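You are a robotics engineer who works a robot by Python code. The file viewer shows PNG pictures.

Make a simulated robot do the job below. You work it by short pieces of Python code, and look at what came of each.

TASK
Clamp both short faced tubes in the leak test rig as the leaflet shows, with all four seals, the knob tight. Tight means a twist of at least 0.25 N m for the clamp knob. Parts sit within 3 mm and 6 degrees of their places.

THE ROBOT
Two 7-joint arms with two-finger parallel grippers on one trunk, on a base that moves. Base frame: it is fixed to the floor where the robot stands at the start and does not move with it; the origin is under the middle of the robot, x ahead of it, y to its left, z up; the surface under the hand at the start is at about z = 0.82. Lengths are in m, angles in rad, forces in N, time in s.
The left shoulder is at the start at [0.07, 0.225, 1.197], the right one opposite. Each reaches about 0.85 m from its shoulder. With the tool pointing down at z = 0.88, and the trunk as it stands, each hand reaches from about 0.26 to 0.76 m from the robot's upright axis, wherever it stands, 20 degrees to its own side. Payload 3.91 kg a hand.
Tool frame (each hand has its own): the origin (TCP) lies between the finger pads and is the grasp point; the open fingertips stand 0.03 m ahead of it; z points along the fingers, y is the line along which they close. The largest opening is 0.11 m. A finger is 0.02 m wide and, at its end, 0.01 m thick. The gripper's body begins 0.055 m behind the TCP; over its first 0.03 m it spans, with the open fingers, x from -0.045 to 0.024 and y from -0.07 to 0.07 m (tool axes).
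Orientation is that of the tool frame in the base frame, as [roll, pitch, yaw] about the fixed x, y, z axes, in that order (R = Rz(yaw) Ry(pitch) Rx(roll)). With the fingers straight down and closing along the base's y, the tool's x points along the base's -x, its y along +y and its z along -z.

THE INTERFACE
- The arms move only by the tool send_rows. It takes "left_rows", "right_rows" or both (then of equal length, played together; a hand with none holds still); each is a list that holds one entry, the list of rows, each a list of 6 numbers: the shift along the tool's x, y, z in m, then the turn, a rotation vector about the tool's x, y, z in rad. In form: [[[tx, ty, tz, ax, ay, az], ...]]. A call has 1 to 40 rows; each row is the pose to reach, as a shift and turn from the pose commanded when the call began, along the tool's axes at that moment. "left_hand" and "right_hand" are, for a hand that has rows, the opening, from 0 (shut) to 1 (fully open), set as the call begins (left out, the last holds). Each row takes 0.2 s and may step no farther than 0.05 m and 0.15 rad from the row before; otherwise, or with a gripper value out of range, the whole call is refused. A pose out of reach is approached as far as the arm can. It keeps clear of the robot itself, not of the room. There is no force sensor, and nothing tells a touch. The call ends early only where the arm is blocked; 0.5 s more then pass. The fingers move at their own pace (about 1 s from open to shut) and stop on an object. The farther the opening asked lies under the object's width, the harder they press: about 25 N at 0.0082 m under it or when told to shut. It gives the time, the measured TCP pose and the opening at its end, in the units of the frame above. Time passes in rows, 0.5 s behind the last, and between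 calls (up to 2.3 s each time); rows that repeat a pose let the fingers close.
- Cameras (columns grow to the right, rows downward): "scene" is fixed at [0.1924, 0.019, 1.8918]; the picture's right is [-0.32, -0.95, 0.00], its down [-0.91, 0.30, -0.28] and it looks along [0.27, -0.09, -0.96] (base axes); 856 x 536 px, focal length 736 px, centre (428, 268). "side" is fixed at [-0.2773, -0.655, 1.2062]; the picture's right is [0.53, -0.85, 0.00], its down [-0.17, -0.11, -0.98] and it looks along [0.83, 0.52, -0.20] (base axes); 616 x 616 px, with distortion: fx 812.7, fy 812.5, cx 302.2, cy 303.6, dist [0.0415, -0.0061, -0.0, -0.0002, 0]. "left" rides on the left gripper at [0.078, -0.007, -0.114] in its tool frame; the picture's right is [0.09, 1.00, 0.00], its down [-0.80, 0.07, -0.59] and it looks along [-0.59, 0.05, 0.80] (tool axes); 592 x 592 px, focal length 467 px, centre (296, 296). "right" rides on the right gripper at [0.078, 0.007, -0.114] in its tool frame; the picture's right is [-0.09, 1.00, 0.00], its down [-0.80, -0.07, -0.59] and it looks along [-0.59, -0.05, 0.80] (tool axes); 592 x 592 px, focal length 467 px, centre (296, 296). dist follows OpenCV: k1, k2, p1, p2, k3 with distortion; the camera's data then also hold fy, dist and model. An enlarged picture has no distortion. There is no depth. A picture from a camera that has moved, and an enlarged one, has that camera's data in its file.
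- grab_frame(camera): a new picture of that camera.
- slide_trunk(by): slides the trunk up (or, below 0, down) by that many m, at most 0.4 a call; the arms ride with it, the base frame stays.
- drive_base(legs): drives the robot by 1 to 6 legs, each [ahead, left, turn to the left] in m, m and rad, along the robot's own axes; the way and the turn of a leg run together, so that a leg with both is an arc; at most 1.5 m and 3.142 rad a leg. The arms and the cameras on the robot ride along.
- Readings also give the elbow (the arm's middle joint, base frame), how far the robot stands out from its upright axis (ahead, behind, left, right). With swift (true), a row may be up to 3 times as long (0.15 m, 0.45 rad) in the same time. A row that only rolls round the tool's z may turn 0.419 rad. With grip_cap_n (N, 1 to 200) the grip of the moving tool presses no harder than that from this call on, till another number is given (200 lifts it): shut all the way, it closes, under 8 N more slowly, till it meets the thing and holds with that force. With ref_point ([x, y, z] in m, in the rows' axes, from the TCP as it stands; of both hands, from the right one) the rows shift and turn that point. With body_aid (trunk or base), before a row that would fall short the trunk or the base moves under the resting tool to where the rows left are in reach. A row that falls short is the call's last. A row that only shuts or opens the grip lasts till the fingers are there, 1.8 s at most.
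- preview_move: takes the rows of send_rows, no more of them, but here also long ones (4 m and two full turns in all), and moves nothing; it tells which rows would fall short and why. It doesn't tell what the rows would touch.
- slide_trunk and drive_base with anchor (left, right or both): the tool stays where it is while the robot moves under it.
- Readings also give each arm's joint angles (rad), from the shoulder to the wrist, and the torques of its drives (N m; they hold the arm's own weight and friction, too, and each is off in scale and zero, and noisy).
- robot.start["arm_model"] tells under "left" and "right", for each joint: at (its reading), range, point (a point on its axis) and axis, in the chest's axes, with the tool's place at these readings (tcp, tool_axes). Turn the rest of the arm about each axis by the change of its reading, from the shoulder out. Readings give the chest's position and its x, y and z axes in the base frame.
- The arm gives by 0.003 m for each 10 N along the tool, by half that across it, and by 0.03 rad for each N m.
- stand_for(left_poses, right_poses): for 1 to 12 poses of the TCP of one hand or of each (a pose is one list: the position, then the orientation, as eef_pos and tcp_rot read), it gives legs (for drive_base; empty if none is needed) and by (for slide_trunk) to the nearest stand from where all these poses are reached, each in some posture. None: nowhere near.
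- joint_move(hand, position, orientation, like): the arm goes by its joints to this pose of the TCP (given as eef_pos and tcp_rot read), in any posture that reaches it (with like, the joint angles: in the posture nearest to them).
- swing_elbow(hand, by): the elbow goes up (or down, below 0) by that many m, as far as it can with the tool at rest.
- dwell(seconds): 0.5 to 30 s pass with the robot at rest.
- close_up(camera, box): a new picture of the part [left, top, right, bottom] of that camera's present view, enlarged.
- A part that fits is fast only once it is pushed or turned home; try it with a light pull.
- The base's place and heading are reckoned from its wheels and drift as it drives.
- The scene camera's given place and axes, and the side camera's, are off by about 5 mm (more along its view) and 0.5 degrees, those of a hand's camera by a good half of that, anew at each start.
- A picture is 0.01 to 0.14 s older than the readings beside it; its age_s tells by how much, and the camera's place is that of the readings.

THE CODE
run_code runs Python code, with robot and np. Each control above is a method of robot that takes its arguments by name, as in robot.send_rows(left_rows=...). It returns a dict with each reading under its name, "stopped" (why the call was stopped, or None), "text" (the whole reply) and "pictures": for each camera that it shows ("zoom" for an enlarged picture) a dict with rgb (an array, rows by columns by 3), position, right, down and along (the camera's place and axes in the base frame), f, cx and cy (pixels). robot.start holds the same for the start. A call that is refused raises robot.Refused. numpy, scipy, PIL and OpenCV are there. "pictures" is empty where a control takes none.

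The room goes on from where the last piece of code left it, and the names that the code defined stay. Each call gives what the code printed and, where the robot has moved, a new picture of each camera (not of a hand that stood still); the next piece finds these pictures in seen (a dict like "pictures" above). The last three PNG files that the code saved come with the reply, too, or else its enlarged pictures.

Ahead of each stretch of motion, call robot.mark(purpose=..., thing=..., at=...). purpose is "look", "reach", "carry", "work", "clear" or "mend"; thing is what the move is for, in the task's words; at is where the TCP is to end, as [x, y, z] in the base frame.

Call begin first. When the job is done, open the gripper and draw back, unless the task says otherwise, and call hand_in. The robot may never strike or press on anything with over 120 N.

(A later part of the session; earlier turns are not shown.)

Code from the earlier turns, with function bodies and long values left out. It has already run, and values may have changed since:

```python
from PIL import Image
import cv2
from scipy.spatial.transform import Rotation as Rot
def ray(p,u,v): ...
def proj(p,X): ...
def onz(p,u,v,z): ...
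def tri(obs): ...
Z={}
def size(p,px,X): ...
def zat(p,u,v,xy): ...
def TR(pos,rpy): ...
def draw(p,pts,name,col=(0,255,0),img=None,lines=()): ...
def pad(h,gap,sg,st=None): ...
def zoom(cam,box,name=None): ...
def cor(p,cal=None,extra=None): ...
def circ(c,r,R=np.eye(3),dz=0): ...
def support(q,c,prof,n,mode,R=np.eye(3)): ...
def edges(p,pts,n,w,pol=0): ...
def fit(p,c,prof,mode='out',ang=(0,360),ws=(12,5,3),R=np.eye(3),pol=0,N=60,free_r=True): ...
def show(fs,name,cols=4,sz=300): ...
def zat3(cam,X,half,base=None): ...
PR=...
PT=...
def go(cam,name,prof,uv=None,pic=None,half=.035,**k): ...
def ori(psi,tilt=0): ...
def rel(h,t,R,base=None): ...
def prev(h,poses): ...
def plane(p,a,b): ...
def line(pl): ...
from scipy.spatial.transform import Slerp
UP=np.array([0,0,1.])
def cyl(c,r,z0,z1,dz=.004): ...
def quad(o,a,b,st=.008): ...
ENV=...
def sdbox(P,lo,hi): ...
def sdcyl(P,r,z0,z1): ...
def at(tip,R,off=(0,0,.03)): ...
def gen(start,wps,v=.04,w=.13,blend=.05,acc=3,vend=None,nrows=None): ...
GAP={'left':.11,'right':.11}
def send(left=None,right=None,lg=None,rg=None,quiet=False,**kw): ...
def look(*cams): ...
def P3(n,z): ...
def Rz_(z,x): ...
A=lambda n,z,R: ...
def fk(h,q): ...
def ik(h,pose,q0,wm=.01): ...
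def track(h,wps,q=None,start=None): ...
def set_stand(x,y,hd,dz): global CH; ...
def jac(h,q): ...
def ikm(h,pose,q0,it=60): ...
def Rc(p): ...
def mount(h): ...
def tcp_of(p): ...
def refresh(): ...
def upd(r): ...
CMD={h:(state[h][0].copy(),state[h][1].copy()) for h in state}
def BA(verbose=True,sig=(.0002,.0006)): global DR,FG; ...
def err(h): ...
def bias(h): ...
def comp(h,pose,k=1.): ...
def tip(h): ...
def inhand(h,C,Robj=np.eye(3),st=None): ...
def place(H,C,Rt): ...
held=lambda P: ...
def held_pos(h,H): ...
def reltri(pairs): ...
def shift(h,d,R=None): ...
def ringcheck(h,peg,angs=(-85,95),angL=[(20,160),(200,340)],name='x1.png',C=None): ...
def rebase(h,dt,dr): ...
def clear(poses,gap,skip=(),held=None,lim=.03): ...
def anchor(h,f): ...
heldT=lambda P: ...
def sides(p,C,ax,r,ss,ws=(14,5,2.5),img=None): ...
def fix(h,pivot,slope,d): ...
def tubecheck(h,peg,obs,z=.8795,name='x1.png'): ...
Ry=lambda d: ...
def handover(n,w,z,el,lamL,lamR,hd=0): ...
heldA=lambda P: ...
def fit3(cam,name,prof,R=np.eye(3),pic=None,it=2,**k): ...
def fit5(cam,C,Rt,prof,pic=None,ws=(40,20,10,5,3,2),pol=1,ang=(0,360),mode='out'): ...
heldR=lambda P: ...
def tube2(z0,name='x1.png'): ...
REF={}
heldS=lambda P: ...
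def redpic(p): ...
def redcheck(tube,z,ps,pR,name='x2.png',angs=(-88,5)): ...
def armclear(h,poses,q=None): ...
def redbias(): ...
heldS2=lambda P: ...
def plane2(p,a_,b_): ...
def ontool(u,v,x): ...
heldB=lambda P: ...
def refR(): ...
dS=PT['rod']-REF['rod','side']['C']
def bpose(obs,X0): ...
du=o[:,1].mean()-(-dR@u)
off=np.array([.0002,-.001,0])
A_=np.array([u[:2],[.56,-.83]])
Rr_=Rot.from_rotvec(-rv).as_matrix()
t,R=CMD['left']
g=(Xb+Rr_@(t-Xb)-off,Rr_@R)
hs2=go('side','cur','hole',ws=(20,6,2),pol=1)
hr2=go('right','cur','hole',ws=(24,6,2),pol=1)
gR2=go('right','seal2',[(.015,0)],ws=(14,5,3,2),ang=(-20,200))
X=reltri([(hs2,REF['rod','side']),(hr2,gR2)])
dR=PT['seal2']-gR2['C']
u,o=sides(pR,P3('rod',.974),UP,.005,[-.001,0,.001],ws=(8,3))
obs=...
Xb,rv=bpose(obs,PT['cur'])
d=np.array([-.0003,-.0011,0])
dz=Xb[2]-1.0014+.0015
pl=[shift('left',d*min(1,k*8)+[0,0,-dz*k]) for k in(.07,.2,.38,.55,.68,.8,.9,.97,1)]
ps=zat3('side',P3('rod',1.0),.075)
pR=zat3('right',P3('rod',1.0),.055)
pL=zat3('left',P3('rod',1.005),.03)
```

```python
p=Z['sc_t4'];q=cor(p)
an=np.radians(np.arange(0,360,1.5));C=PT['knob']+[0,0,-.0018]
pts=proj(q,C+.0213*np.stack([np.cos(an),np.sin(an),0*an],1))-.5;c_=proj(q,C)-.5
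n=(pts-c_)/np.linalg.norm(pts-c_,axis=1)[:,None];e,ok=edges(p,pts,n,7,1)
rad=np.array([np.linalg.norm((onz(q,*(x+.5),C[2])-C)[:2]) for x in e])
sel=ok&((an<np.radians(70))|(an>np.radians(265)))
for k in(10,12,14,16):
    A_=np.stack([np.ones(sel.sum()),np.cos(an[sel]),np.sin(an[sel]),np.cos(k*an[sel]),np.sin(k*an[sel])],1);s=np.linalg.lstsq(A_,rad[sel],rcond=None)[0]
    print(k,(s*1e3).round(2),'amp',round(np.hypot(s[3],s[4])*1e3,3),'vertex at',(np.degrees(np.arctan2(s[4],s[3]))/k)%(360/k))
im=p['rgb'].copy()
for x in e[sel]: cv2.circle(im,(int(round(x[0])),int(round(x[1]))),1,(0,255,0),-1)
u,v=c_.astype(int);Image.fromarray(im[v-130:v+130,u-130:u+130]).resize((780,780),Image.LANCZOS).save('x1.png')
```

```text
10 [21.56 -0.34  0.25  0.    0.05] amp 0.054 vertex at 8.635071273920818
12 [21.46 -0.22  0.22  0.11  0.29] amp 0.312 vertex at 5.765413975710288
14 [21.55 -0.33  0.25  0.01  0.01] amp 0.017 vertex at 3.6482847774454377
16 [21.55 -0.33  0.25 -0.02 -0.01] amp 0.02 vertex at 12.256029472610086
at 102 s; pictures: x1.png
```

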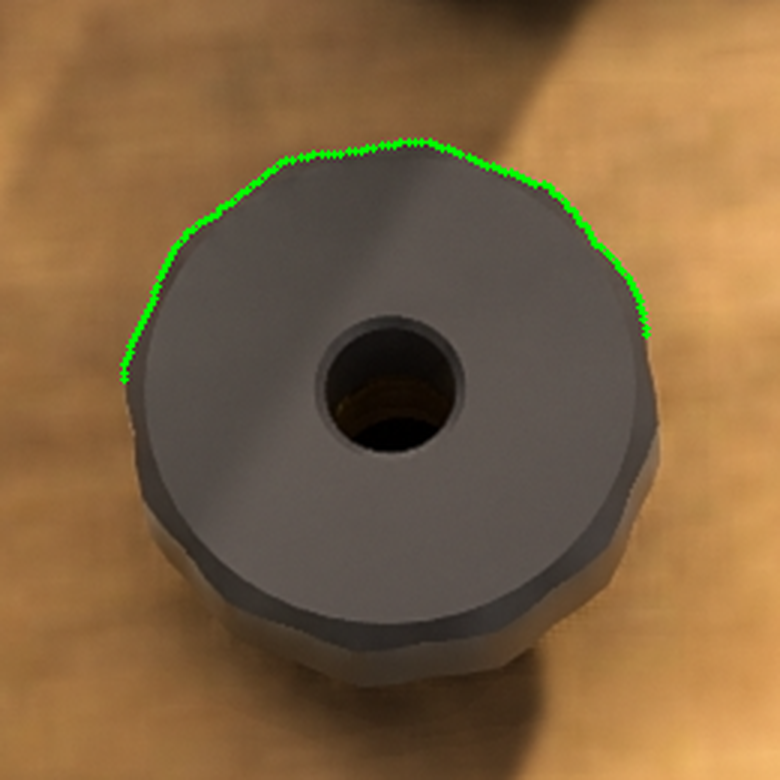

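```python
ew=np.array([np.cos(np.radians(79.7)),np.sin(np.radians(79.7)),0]);en=np.cross(ew,UP)
ENV['bridge2']=quad(P3('rod',1.0014)-.076*ew-.025*en,.152*ew,.05*en,.003)
Rk=ori(110.8);c0=shift('left',[0,0,.001])
wps=[(c0[0]+[0,0,.075],c0[1]),(np.array([.475,-.075,1.07]),ori(105)),A('knob',.95,Rk),A('knob',.872,Rk)]
pl=gen(c0,wps,v=.045,w=.14,blend=.04,vend=4)
c=clear(gen(c0,wps,v=.01,w=.04,blend=.04)+[A('knob',.841,Rk)],.064,lim=.05);ac=armclear('left',pl);print(len(pl),c,ac)
r=robot.preview_move(left_rows=[[rel('left',*p) for p in pl+[A('knob',.841,Rk)]]]);print(r['text'])
assert 'every row' in r['text'] and min(v[0] for v in c.values())>.0045
robot.mark(purpose='clear',thing='bridge (yellow clamp bar)',at=wps[0][0].round(3).tolist())
r=send(left=[c0]*4,lg=.064,quiet=True);print(GAP);assert GAP['left']>.058
robot.mark(purpose='reach',thing='clamp knob',at=A('knob',.841,Rk)[0].round(3).tolist())
r=send(left=pl)
f=go('left','knob','khole',ws=(24,8,3,2),pol=1);s0=anchor('left',f);bb=s0[0]-CMD['left'][0];print('bias',bb*1e3)
look('scene','side');Image.fromarray(zat3('side',P3('rod',.94),.11)['rgb']).save('x1.png');show([f],'x2.png',1,300)
```

```text
13 {'rod': (0.026, 'tip'), 'gauge': (0.04, 'body'), 'leafR': (0.0385, 'box'), 'tube1': (0.0245, 'tip'), 'tube2': (0.0237, 'tip'), 'bridge2': (0.0059, 'tip')} ({}, array([ 1.97,  0.42, -2.25,  1.65, -1.04,  0.33,  1.73]))
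every row is in reach
{'left': 0.0644, 'right': 0.064}
left rows 13 pos [ 0.511  -0.0501  0.9018] err mm [-0.8 -2.1 -0.2] rot mrad [-1.6  2.5 -0.6] gap 0.0644 
  q [1.951, 0.442, -2.201, 1.66, -1.082, 0.302, 1.724] tau [17.64, 0.03, 6.45, -2.91, 0.03, 0.03, -0.05] elbow [0.3757, 0.1824, 1.2875]
stopped None clock 106.0 chest [-0.0082, -0.0944, 1.1927]
left knob uv [303.8 295.8] dr -0.22 frac 0.67 rms 0.60
bias [-1.5731 -2.617  -0.0867]
at 106 s; pictures: scene, left, side, x1.png, x2.png
```

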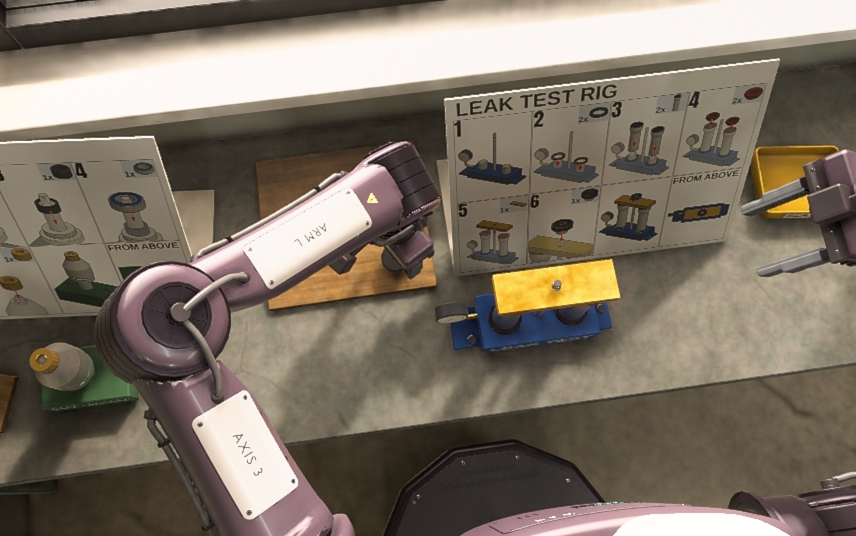

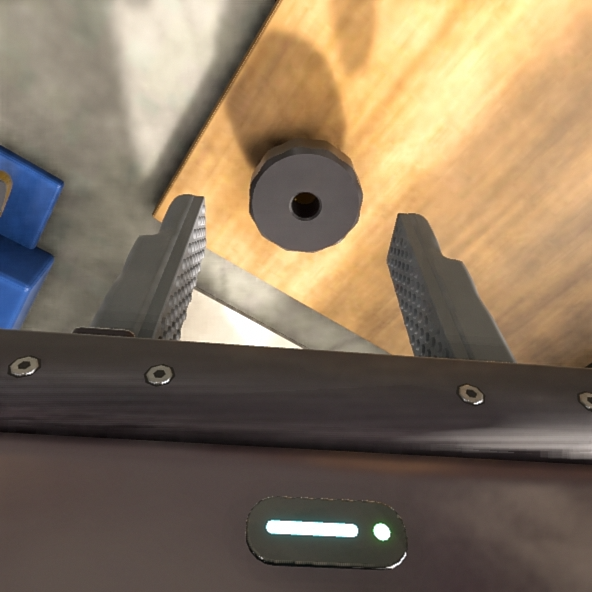

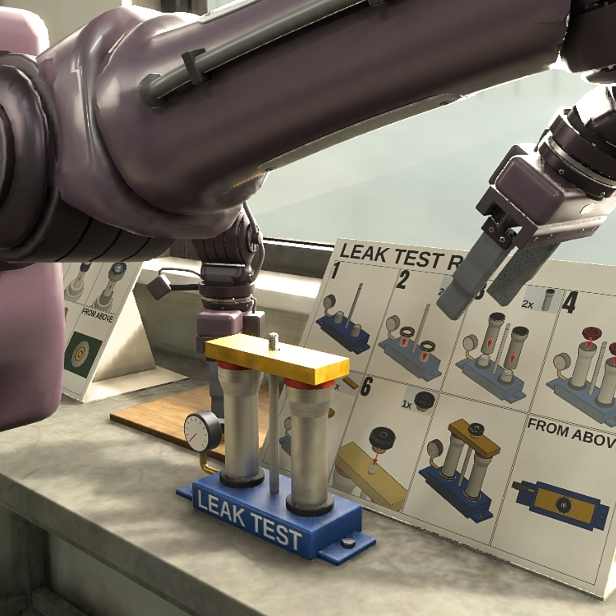

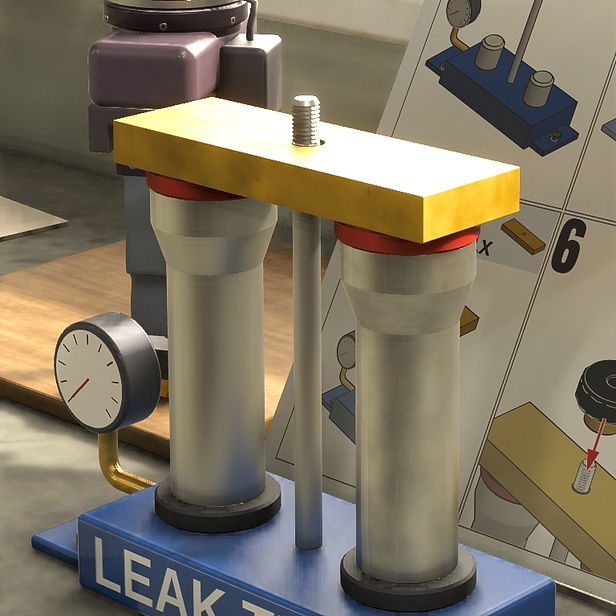

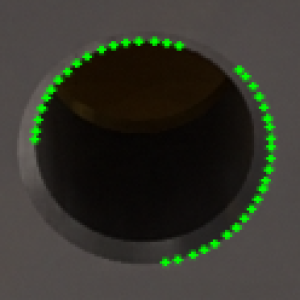

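```python
PR['ktop']=[(.0198,0)];PR['kin']=[(.0051,-.001)]
def knobfit():
    p=zat3('left',PT['knob'],.03)
    f=go('left','knob',[(.0213,-.002),(.0213,-.012)],pic=p,ws=(30,12,6),ang=(0,360))
    f2=go('left','knob','ktop',pic=p,uv=f['uv'],ws=(4,3,2),ang=(170,370),pol=-1)
    return f,f2
f,f2=knobfit()
for x in(f,f2): print((anchor('left',x)[0]-CMD['left'][0])*1e3)
bb=anchor('left',f)[0]-CMD['left'][0]
g=at(P3('knob',.841)-bb*[.8,.8,0],Rk)
r=send(left=gen(CMD['left'],[g],v=.016,acc=2),lg=.054)
f,f2=knobfit();show([f,f2],'x2.png',2,500)
for x in(f,f2): print(inhand('left',PT['knob'],st=anchor('left',x))[0])
```

```text
left knob uv [301.7 295.1] dr 0.38 frac 0.37 rms 0.84
left knob uv [301.8 295.1] dr 0.27 frac 0.76 rms 0.16
[-1.2342 -2.5089 -0.0512]
[-1.2193 -2.5613 -0.1735]
left rows 3 pos [ 0.5125 -0.0472  0.8711] err mm [-0.3 -1.2  0.1] rot mrad [ 1.4  3.  -2.6] gap 0.0545 
  q [1.885, 0.433, -2.218, 1.628, -1.044, 0.257, 1.712] tau [17.13, 0.34, 6.33, -2.79, 0.08, -0.01, -0.14] elbow [0.3794, 0.1774, 1.2676]
stopped None clock 107.0 chest [-0.0081, -0.0943, 1.1927]
left knob uv [309.  289.9] dr 0.43 frac 0.47 rms 0.78
left knob uv [308.7 290.8] dr 0.22 frac 0.82 rms 0.18
[-0.      0.0003  0.0154]
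[0.0001 0.0003 0.0151]
at 107 s; pictures: scene, left, side, x2.png
```

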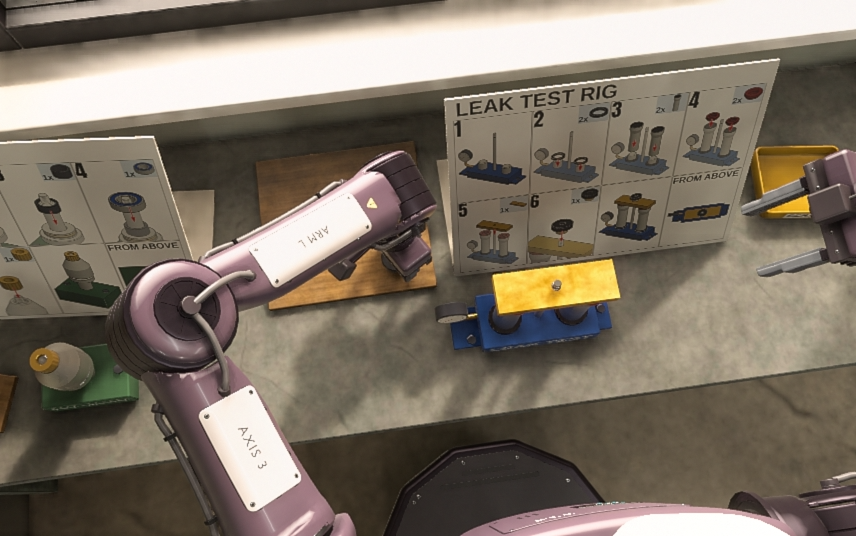

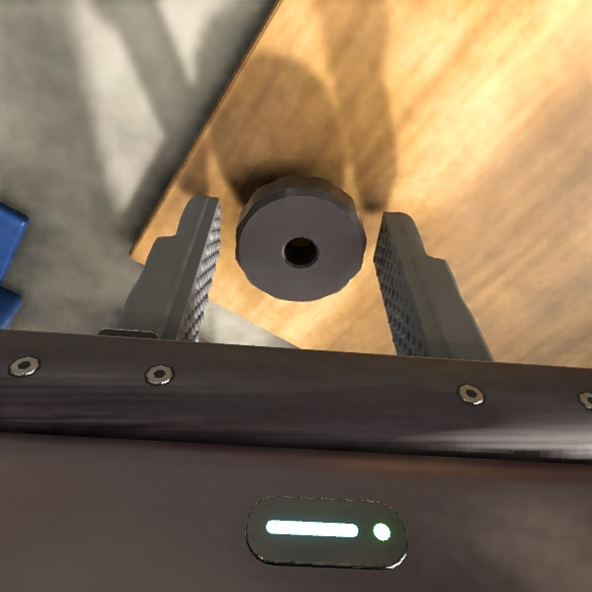

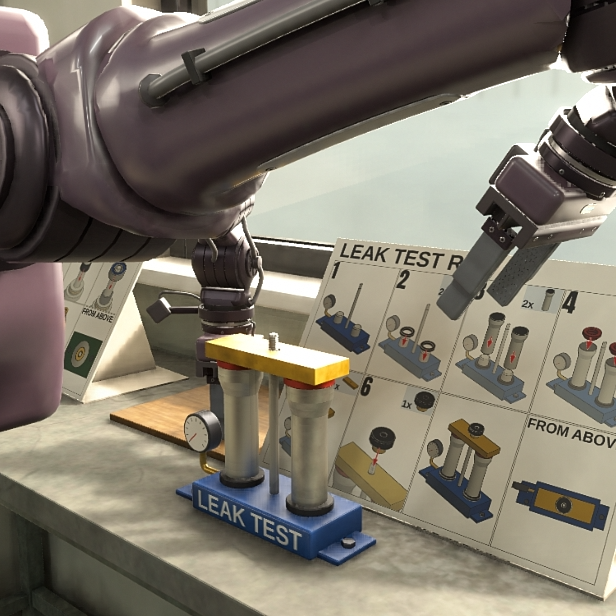

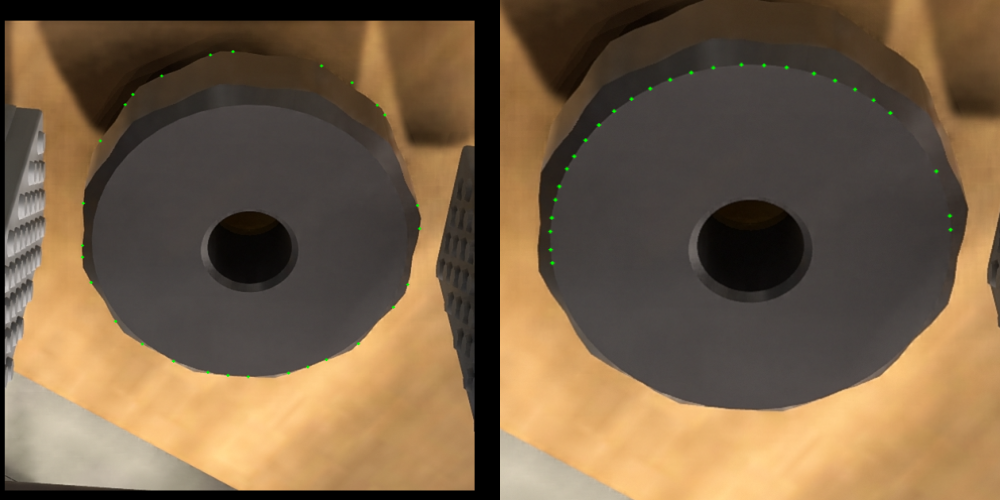

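```python
r=send(left=[CMD['left']],lg=0);assert .038<GAP['left']<.046
H=(np.array([0,0,.0152]),None);heldK=lambda P:np.minimum(sdcyl(P,.022,.015,.03),sdcyl(P,.012,.015,.042))
Rk2=ori(140);hov=place(H,P3('rod',1.0505)+[.001,.001,0],Rk2);c0=CMD['left']
wps=[(c0[0]+[0,0,.10],c0[1]),(np.array([.45,-.105,1.09]),ori(130)),(hov[0]+[0,0,.03],Rk2),hov]
pl=gen(c0,wps,v=.042,blend=.04,vend=4)
c=clear(gen(c0,wps,v=.01,w=.04,blend=.04),.043,held=heldK,lim=.04);print(len(pl),c)
spin=[(hov[0]-[0,0,.02],ori(140-a_)) for a_ in range(0,331,30)]
r=robot.preview_move(left_rows=[[rel('left',*p) for p in pl+spin]]);print(r['text'])
assert c['rod'][0]>.004 and c.get('bridge2',(1,))[0]>.012 and c.get('leafR',(1,))[0]>.02
robot.mark(purpose='carry',thing='clamp knob',at=(hov[0]-[0,0,.018]).round(3).tolist())
r=send(left=pl)
look('side');PT['cur']=P3('rod',1.05)
ps=zat3('side',P3('rod',1.025),.035);pR=zat3('right',P3('rod',1.025),.035)
Image.fromarray(np.hstack([ps['rgb'][12:604],pR['rgb']])).save('x1.png')
```

```text
left rows 1 pos [ 0.5128 -0.0467  0.8712] err mm [-0.  -0.7  0.2] rot mrad [ 2.9  4.4 -2.7] gap 0.043 
  q [1.885, 0.433, -2.218, 1.625, -1.047, 0.258, 1.709] tau [16.69, 0.25, 5.95, -2.66, -0.1, 0.02, -0.09] elbow [0.3794, 0.1774, 1.2676]
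stopped None clock 108.2 chest [-0.0083, -0.0944, 1.1927]
13 {'rod': (0.0057, 'held'), 'tube1': (0.0395, 'held'), 'bridge2': (0.0223, 'held')}
left hand would fall short: row 21, 22, 23, 24, 25 (row 21: joint 5, 7 at its end (1 is at the shoulder); short by 0.001 m and 2.251 rad; another posture of the arm reaches the last pose; with body_aid the robot looks for a place from which the rows are in reach)
left rows 13 pos [ 0.3697 -0.2158  1.065 ] err mm [ 0.8 -1.1 -0.7] rot mrad [-1.6  7.5 -1.9] gap 0.043 
  q [2.274, 0.073, -1.864, 1.74, -1.204, 0.653, 2.735] tau [13.19, 3.8, 5.36, -5.42, 0.15, 0.02, -0.1] elbow [0.3297, 0.0797, 1.3846]
stopped None clock 111.4 chest [-0.0085, -0.0957, 1.1949]
at 111 s; pictures: scene, left, side, x1.png
```

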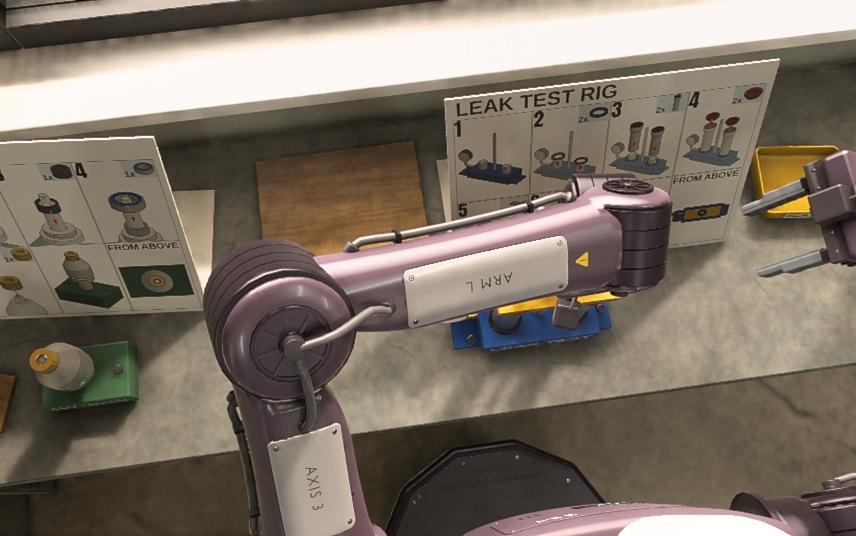

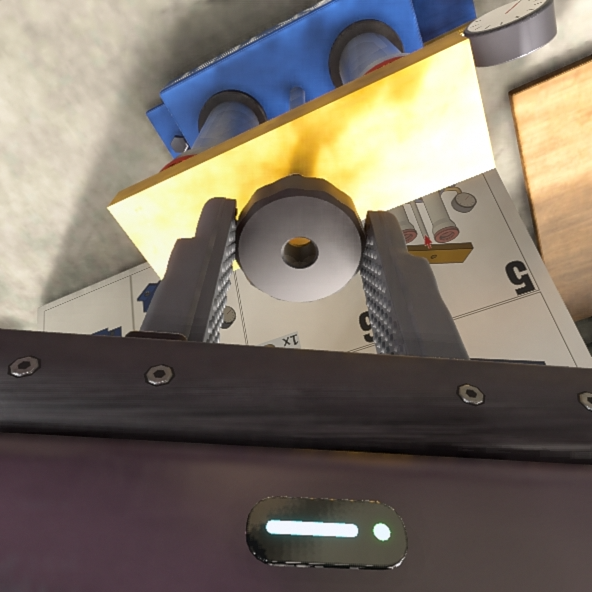

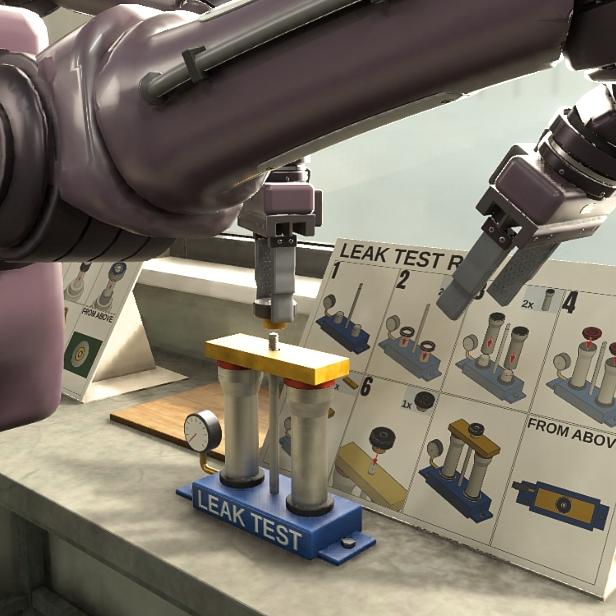

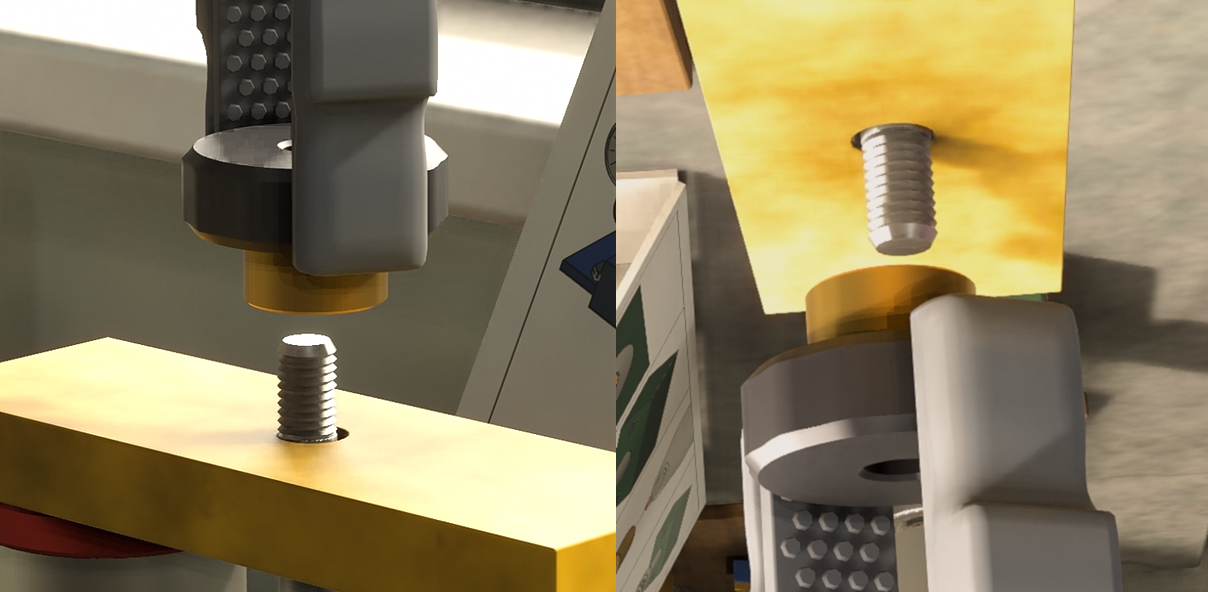

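```python
def hubcheck(zb):
    look('side');ps=zat3('side',P3('rod',1.02),.035);pR=zat3('right',P3('rod',1.02),.035)
    im=[ps['rgb'].copy(),pR['rgb'].copy()]
    u1,o1=sides(ps,P3('rod',zb),UP,.012,[.001,.002,.003],ws=(16,5,2),img=im[0]);_,r1=sides(ps,P3('rod',1.0),UP,.005,[.0025,.0015,-.028,-.035],ws=(4,2),img=im[0])
    u2,o2=sides(pR,P3('rod',zb),UP,.012,[.0003,.001,.0018],ws=(20,6,2),img=im[1]);_,r2=sides(pR,P3('rod',1.0),UP,.0048,[.004,.006,.008,.010],ws=(10,4),img=im[1])
    d=np.linalg.solve([u1[:2],u2[:2]],[np.median(o1[:,1])-np.median(r1[:,1]),np.median(o2[:,1])-np.median(r2[:,1])])
    PT['cur']=P3('rod',zb)+np.r_[d,0];f=go('side','cur',[(.012,0)],pic=ps,ws=(14,5,2),ang=(10,170));z=zat(cor(ps),*f['uv'],PT['cur'][:2])[2]
    print('offset',d*1e3,'hub bottom',z,'over bridge',(z-1.0014)*1e3);Image.fromarray(np.hstack([im[0][12:604],im[1]])).save('x1.png');return d,z
d,z=hubcheck(1.0245)
```

```text
side u [ 0.56 -0.83  0.  ] off [1.61 1.63 1.64] dr [-0.18 -0.19 -0.2 ] 
side u [ 0.56 -0.83  0.  ] off [0.07 0.   0.03 0.  ] dr [-0.24 -0.17  0.05 -0.04] [1. 1. 1. 0.]
right u [ 0.98 -0.19  0.  ] off [2.12 3.12 1.92] dr [ 0.95 -0.07  1.04] [0. 1. 1.]
right u [ 0.98 -0.19  0.  ] off [0.77 0.86 0.87 0.8 ] dr [ 0.1  -0.11 -0.05  0.03] 
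side cur uv [316.3 278.8] dr -0.25 frac 0.81 rms 0.37
offset [ 1.0804 -1.2167] hub bottom 1.0245633113348476 over bridge 23.163311334847503
at 111 s; pictures: x1.png
```

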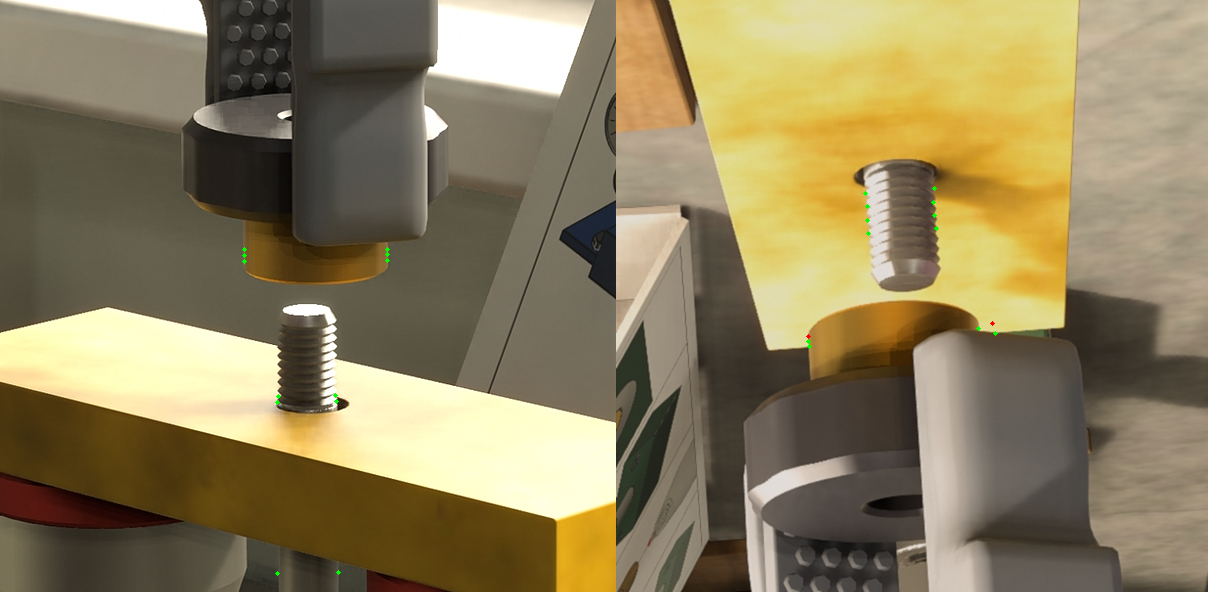

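```python
dd=np.array([-.00205,.00055,0])
r=send(left=[shift('left',dd*k+[0,0,-z_]) for k,z_ in((.6,.0015),(1,.004),(1,.0065),(1,.008))])
d,z=hubcheck(1.0166)
```

```text
left rows 4 pos [ 0.3675 -0.2141  1.0565] err mm [ 0.6  0.1 -1.2] rot mrad [-1.5  6.3 -1.4] gap 0.043 
  q [2.257, 0.077, -1.862, 1.758, -1.199, 0.63, 2.751] tau [13.54, 3.75, 5.93, -5.29, 0.08, 0.06, -0.06] elbow [0.3334, 0.0788, 1.3807]
stopped None clock 112.6 chest [-0.0082, -0.0957, 1.1949]
side u [ 0.56 -0.83  0.  ] off [-0.79 -0.82 -0.84] dr [-0.03 -0.02 -0.04] 
side u [ 0.56 -0.83  0.  ] off [ 0.06 -0.01  0.02  0.  ] dr [-0.24 -0.16  0.06 -0.04] [1. 1. 1. 0.]
right u [ 0.98 -0.19  0.  ] off [ 0.33 -0.96  0.98] dr [-0.06  1.24 -0.69] 
right u [ 0.98 -0.19  0.  ] off [0.71 0.75 0.79 0.7 ] dr [ 0.08 -0.09 -0.06  0.05] 
side cur uv [302.2 332. ] dr -0.42 frac 1.00 rms 0.35
offset [-0.2418  0.8393] hub bottom 1.0155254588292264 over bridge 14.125458829226334
at 113 s; pictures: scene, left, side, x1.png
```

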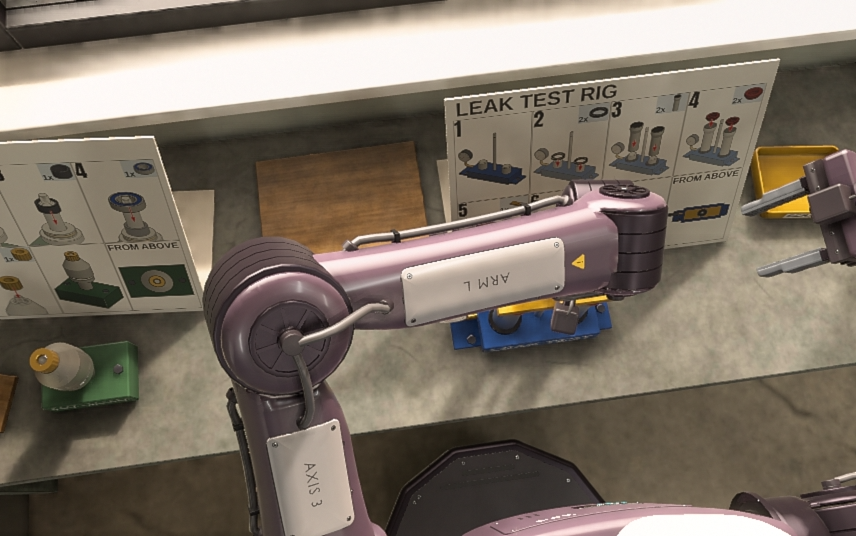

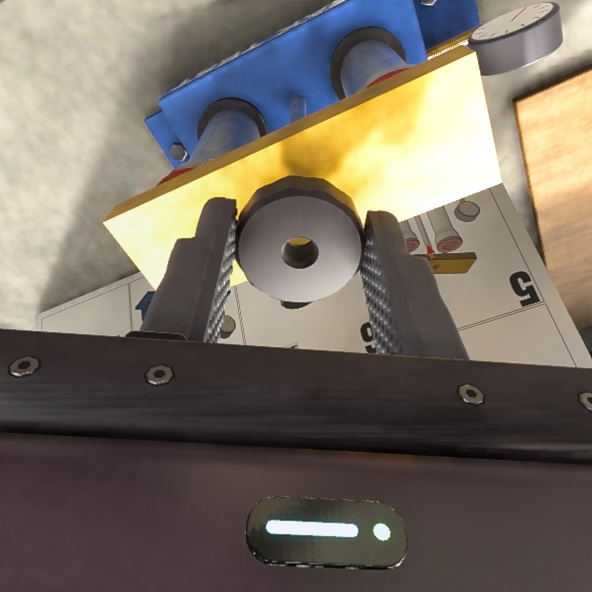

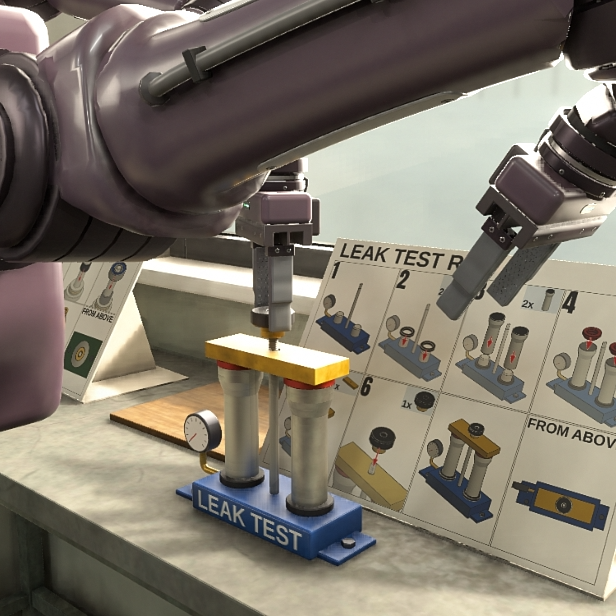

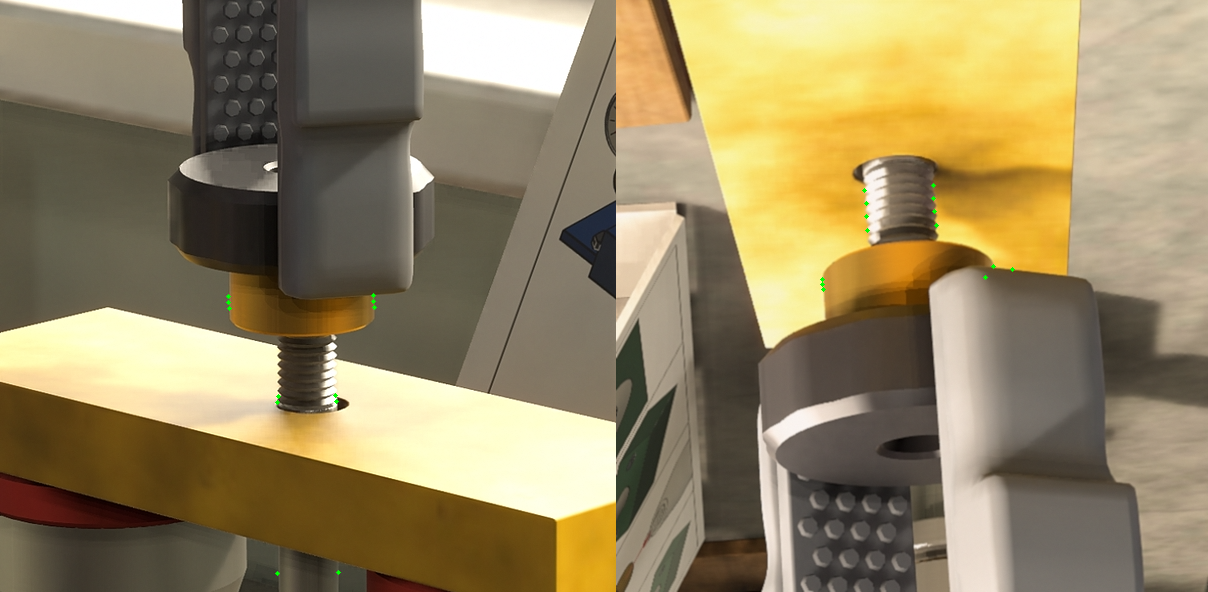

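```python
def knobz(z0,name='x1.png'):
    look('side');ps=zat3('side',P3('rod',1.015),.035);pR=zat3('right',P3('rod',1.015),.035)
    PT['cur']=P3('rod',z0);f=go('side','cur',[(.012,0)],pic=ps,ws=(14,5,2),ang=(10,170),free_r=False);X=zat(cor(ps),*f['uv'],PT['rod'][:2])
    im=ps['rgb'].copy()
    for e in f['e']: cv2.circle(im,(int(e[0]),int(e[1])),1,(0,255,0),-1)
    print('hub over bridge mm',round((X[2]-1.0014)*1e3,2),'lateral',round((X-PT['rod'])@[.56,-.83,0]*1e3,2));Image.fromarray(np.hstack([im[12:604],pR['rgb']])).save(name);return X[2]
z1=knobz(1.016)
dd=np.array([.00025,-.0007,0])
robot.mark(purpose='work',thing='clamp knob',at=(CMD['left'][0]-[0,0,.014]).round(3).tolist())
r=send(left=[shift('left',dd+[0,0,-z_]) for z_ in(.0007,.0025,.0045,.006)])
z2=knobz(z1-.0055);print('went down',(z1-z2)*1e3)
```

```text
side cur uv [301.6 302.5] dr -0.00 frac 0.85 rms 0.80
hub over bridge mm 14.62 lateral -0.89
left rows 4 pos [ 0.3675 -0.2157  1.0499] err mm [ 0.4 -0.8 -1.8] rot mrad [-3.3  3.3 -1.3] gap 0.043 
  q [2.246, 0.077, -1.864, 1.765, -1.194, 0.614, 2.759] tau [13.13, 3.79, 5.77, -4.42, 0.03, 0.52, -0.08] elbow [0.3337, 0.0792, 1.3774]
stopped None clock 113.7 chest [-0.007, -0.0954, 1.1928]
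side cur uv [303.4 332.8] dr -0.00 frac 0.81 rms 0.65
hub over bridge mm 9.47 lateral -0.63
went down 5.152021542575103
at 114 s; pictures: scene, left, side, x1.png
```

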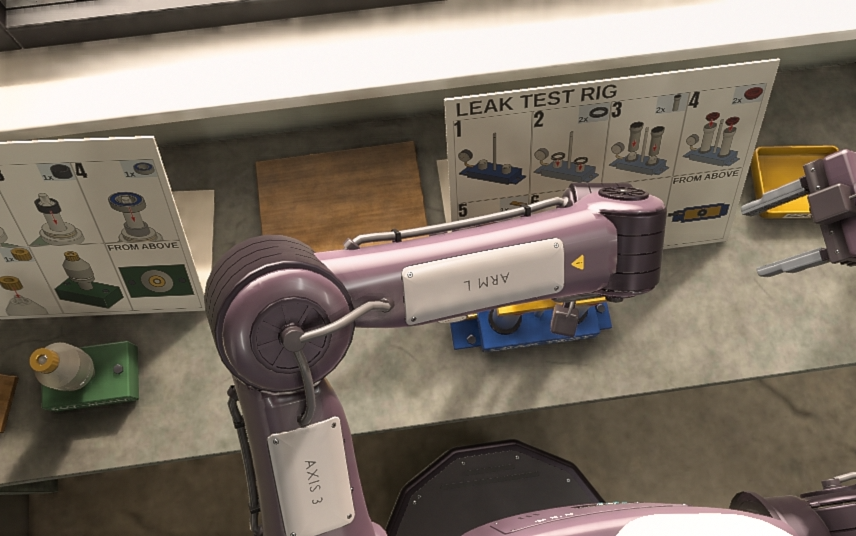

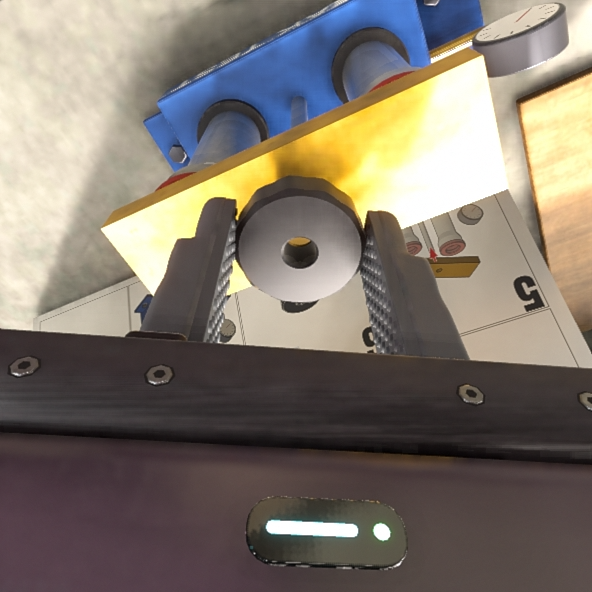

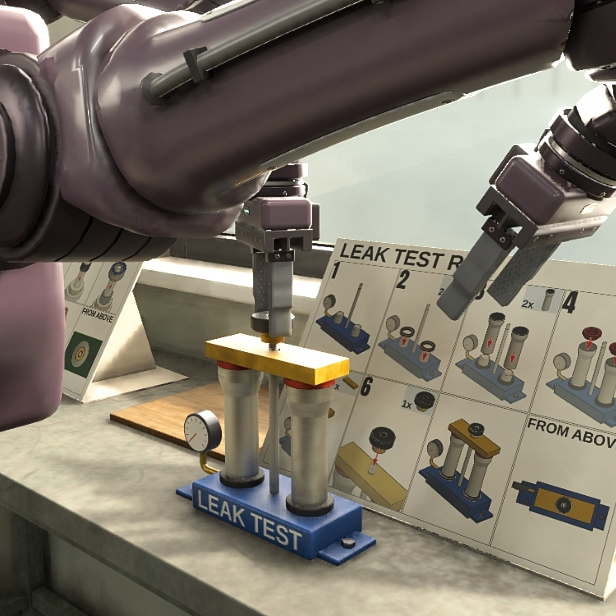

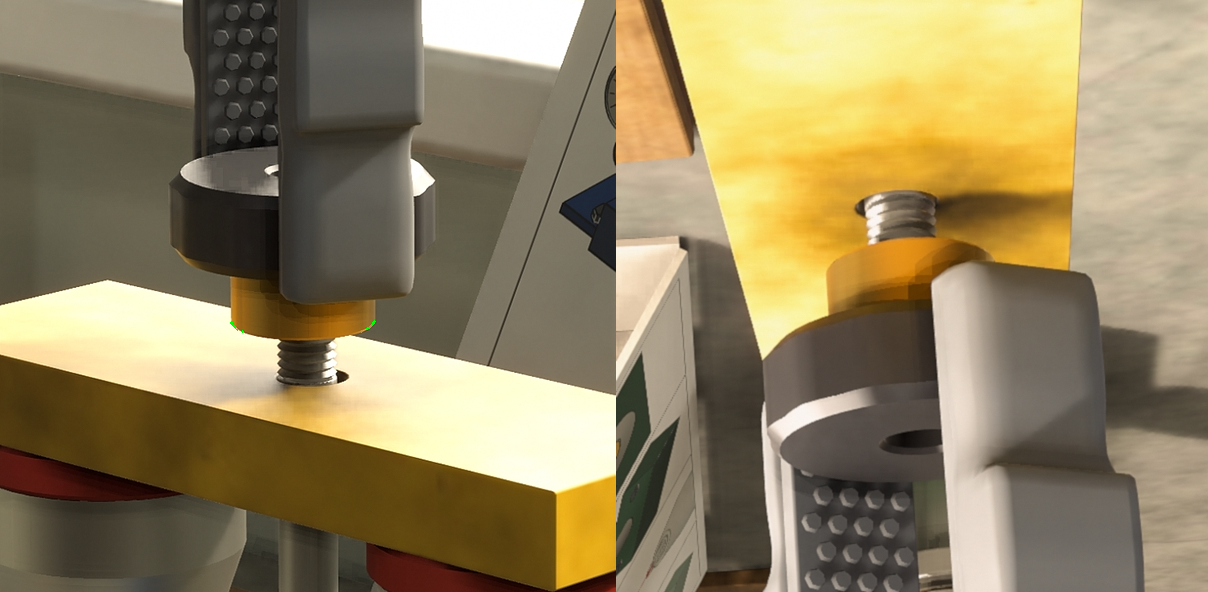

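```python
dd=np.array([.0009,-.0003,0])
r=send(left=[shift('left',dd+[0,0,-z_]) for z_ in(.001,.0025,.004,.005)])
z3=knobz(z2-.004);print('went down',(z2-z3)*1e3)
```

```text
left rows 4 pos [ 0.3681 -0.2158  1.048 ] err mm [ 0.  -0.6  1.3] rot mrad [-0.6  5.3 -1.9] gap 0.043 
  q [2.239, 0.073, -1.869, 1.759, -1.192, 0.611, 2.754] tau [10.91, 2.82, 4.27, -4.21, 0.07, -0.01, -0.1] elbow [0.3352, 0.0771, 1.3777]
stopped None clock 114.8 chest [-0.007, -0.0953, 1.1934]
side cur uv [306.9 350.9] dr -0.00 frac 0.73 rms 0.56
hub over bridge mm 6.38 lateral -0.06
went down 3.0896206942330195
at 115 s; pictures: scene, side, x1.png
```

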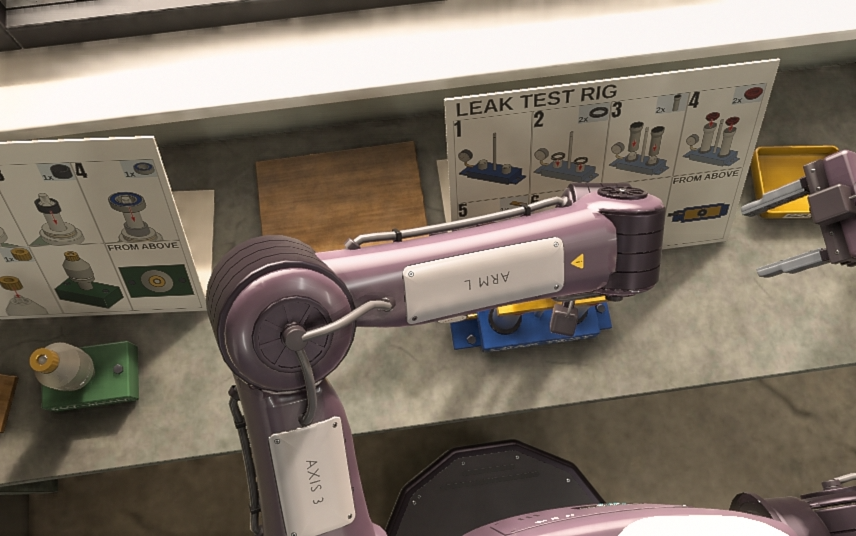

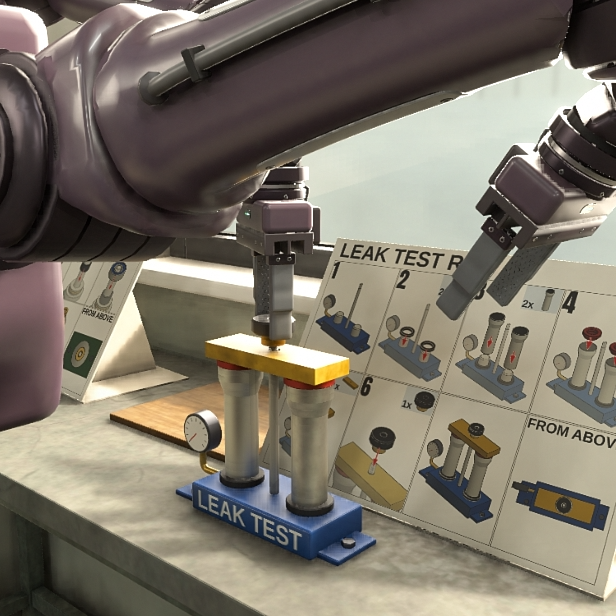

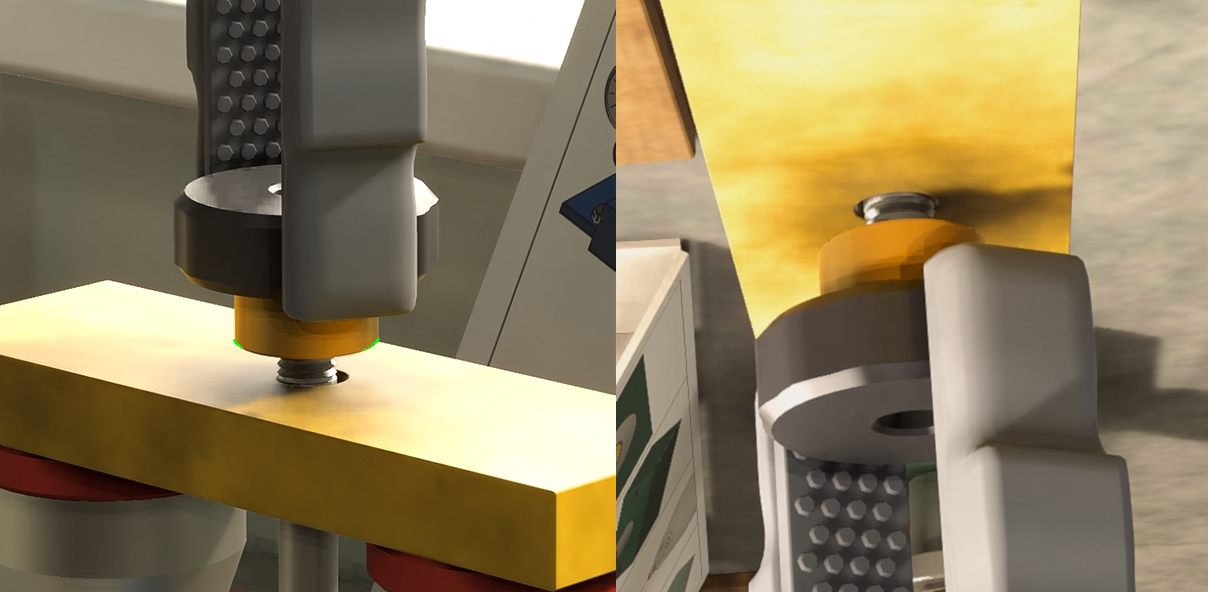

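```python
TURN=0
def spin(deg,dz=0,step=.3,lg=None,quiet=False):
    global TURN
    t,R=CMD['left'];n=1
    pf=lambda n:np.minimum(1,np.minimum(np.arange(1,n+1)/2,np.arange(n,0,-1)/2))
    while pf(n).sum()*step<abs(np.radians(deg)): n+=1
    s=np.cumsum(pf(n));s/=s[-1]
    r=send(left=[(t-[0,0,dz*k],R@Rot.from_rotvec([0,0,np.radians(deg)*k]).as_matrix()) for k in s],lg=lg,quiet=quiet);TURN+=deg;return r
robot.mark(purpose='work',thing='clamp knob',at=(CMD['left'][0]-[0,0,.005]).round(3).tolist())
r=spin(120,.0005,step=.26)
z4=knobz(z3-.001);print('went down',(z3-z4)*1e3)
```

```text
left rows 10 pos [ 0.3691 -0.2157  1.0476] err mm [ 1.  -0.5  1.4] rot mrad [3.1 2.1 2.7] gap 0.043 
  q [2.51, -0.026, -2.138, 1.822, -0.75, 0.773, 0.864] tau [10.73, 3.53, 3.2, -4.52, 0.45, 0.33, -0.18] elbow [0.2765, 0.0601, 1.4313]
stopped None clock 117.2 chest [-0.0087, -0.0945, 1.1926]
side cur uv [306.6 353.6] dr -0.00 frac 0.81 rms 0.61
hub over bridge mm 5.91 lateral -0.11
went down 0.47309394869299304
at 117 s; pictures: scene, left, side, x1.png
```

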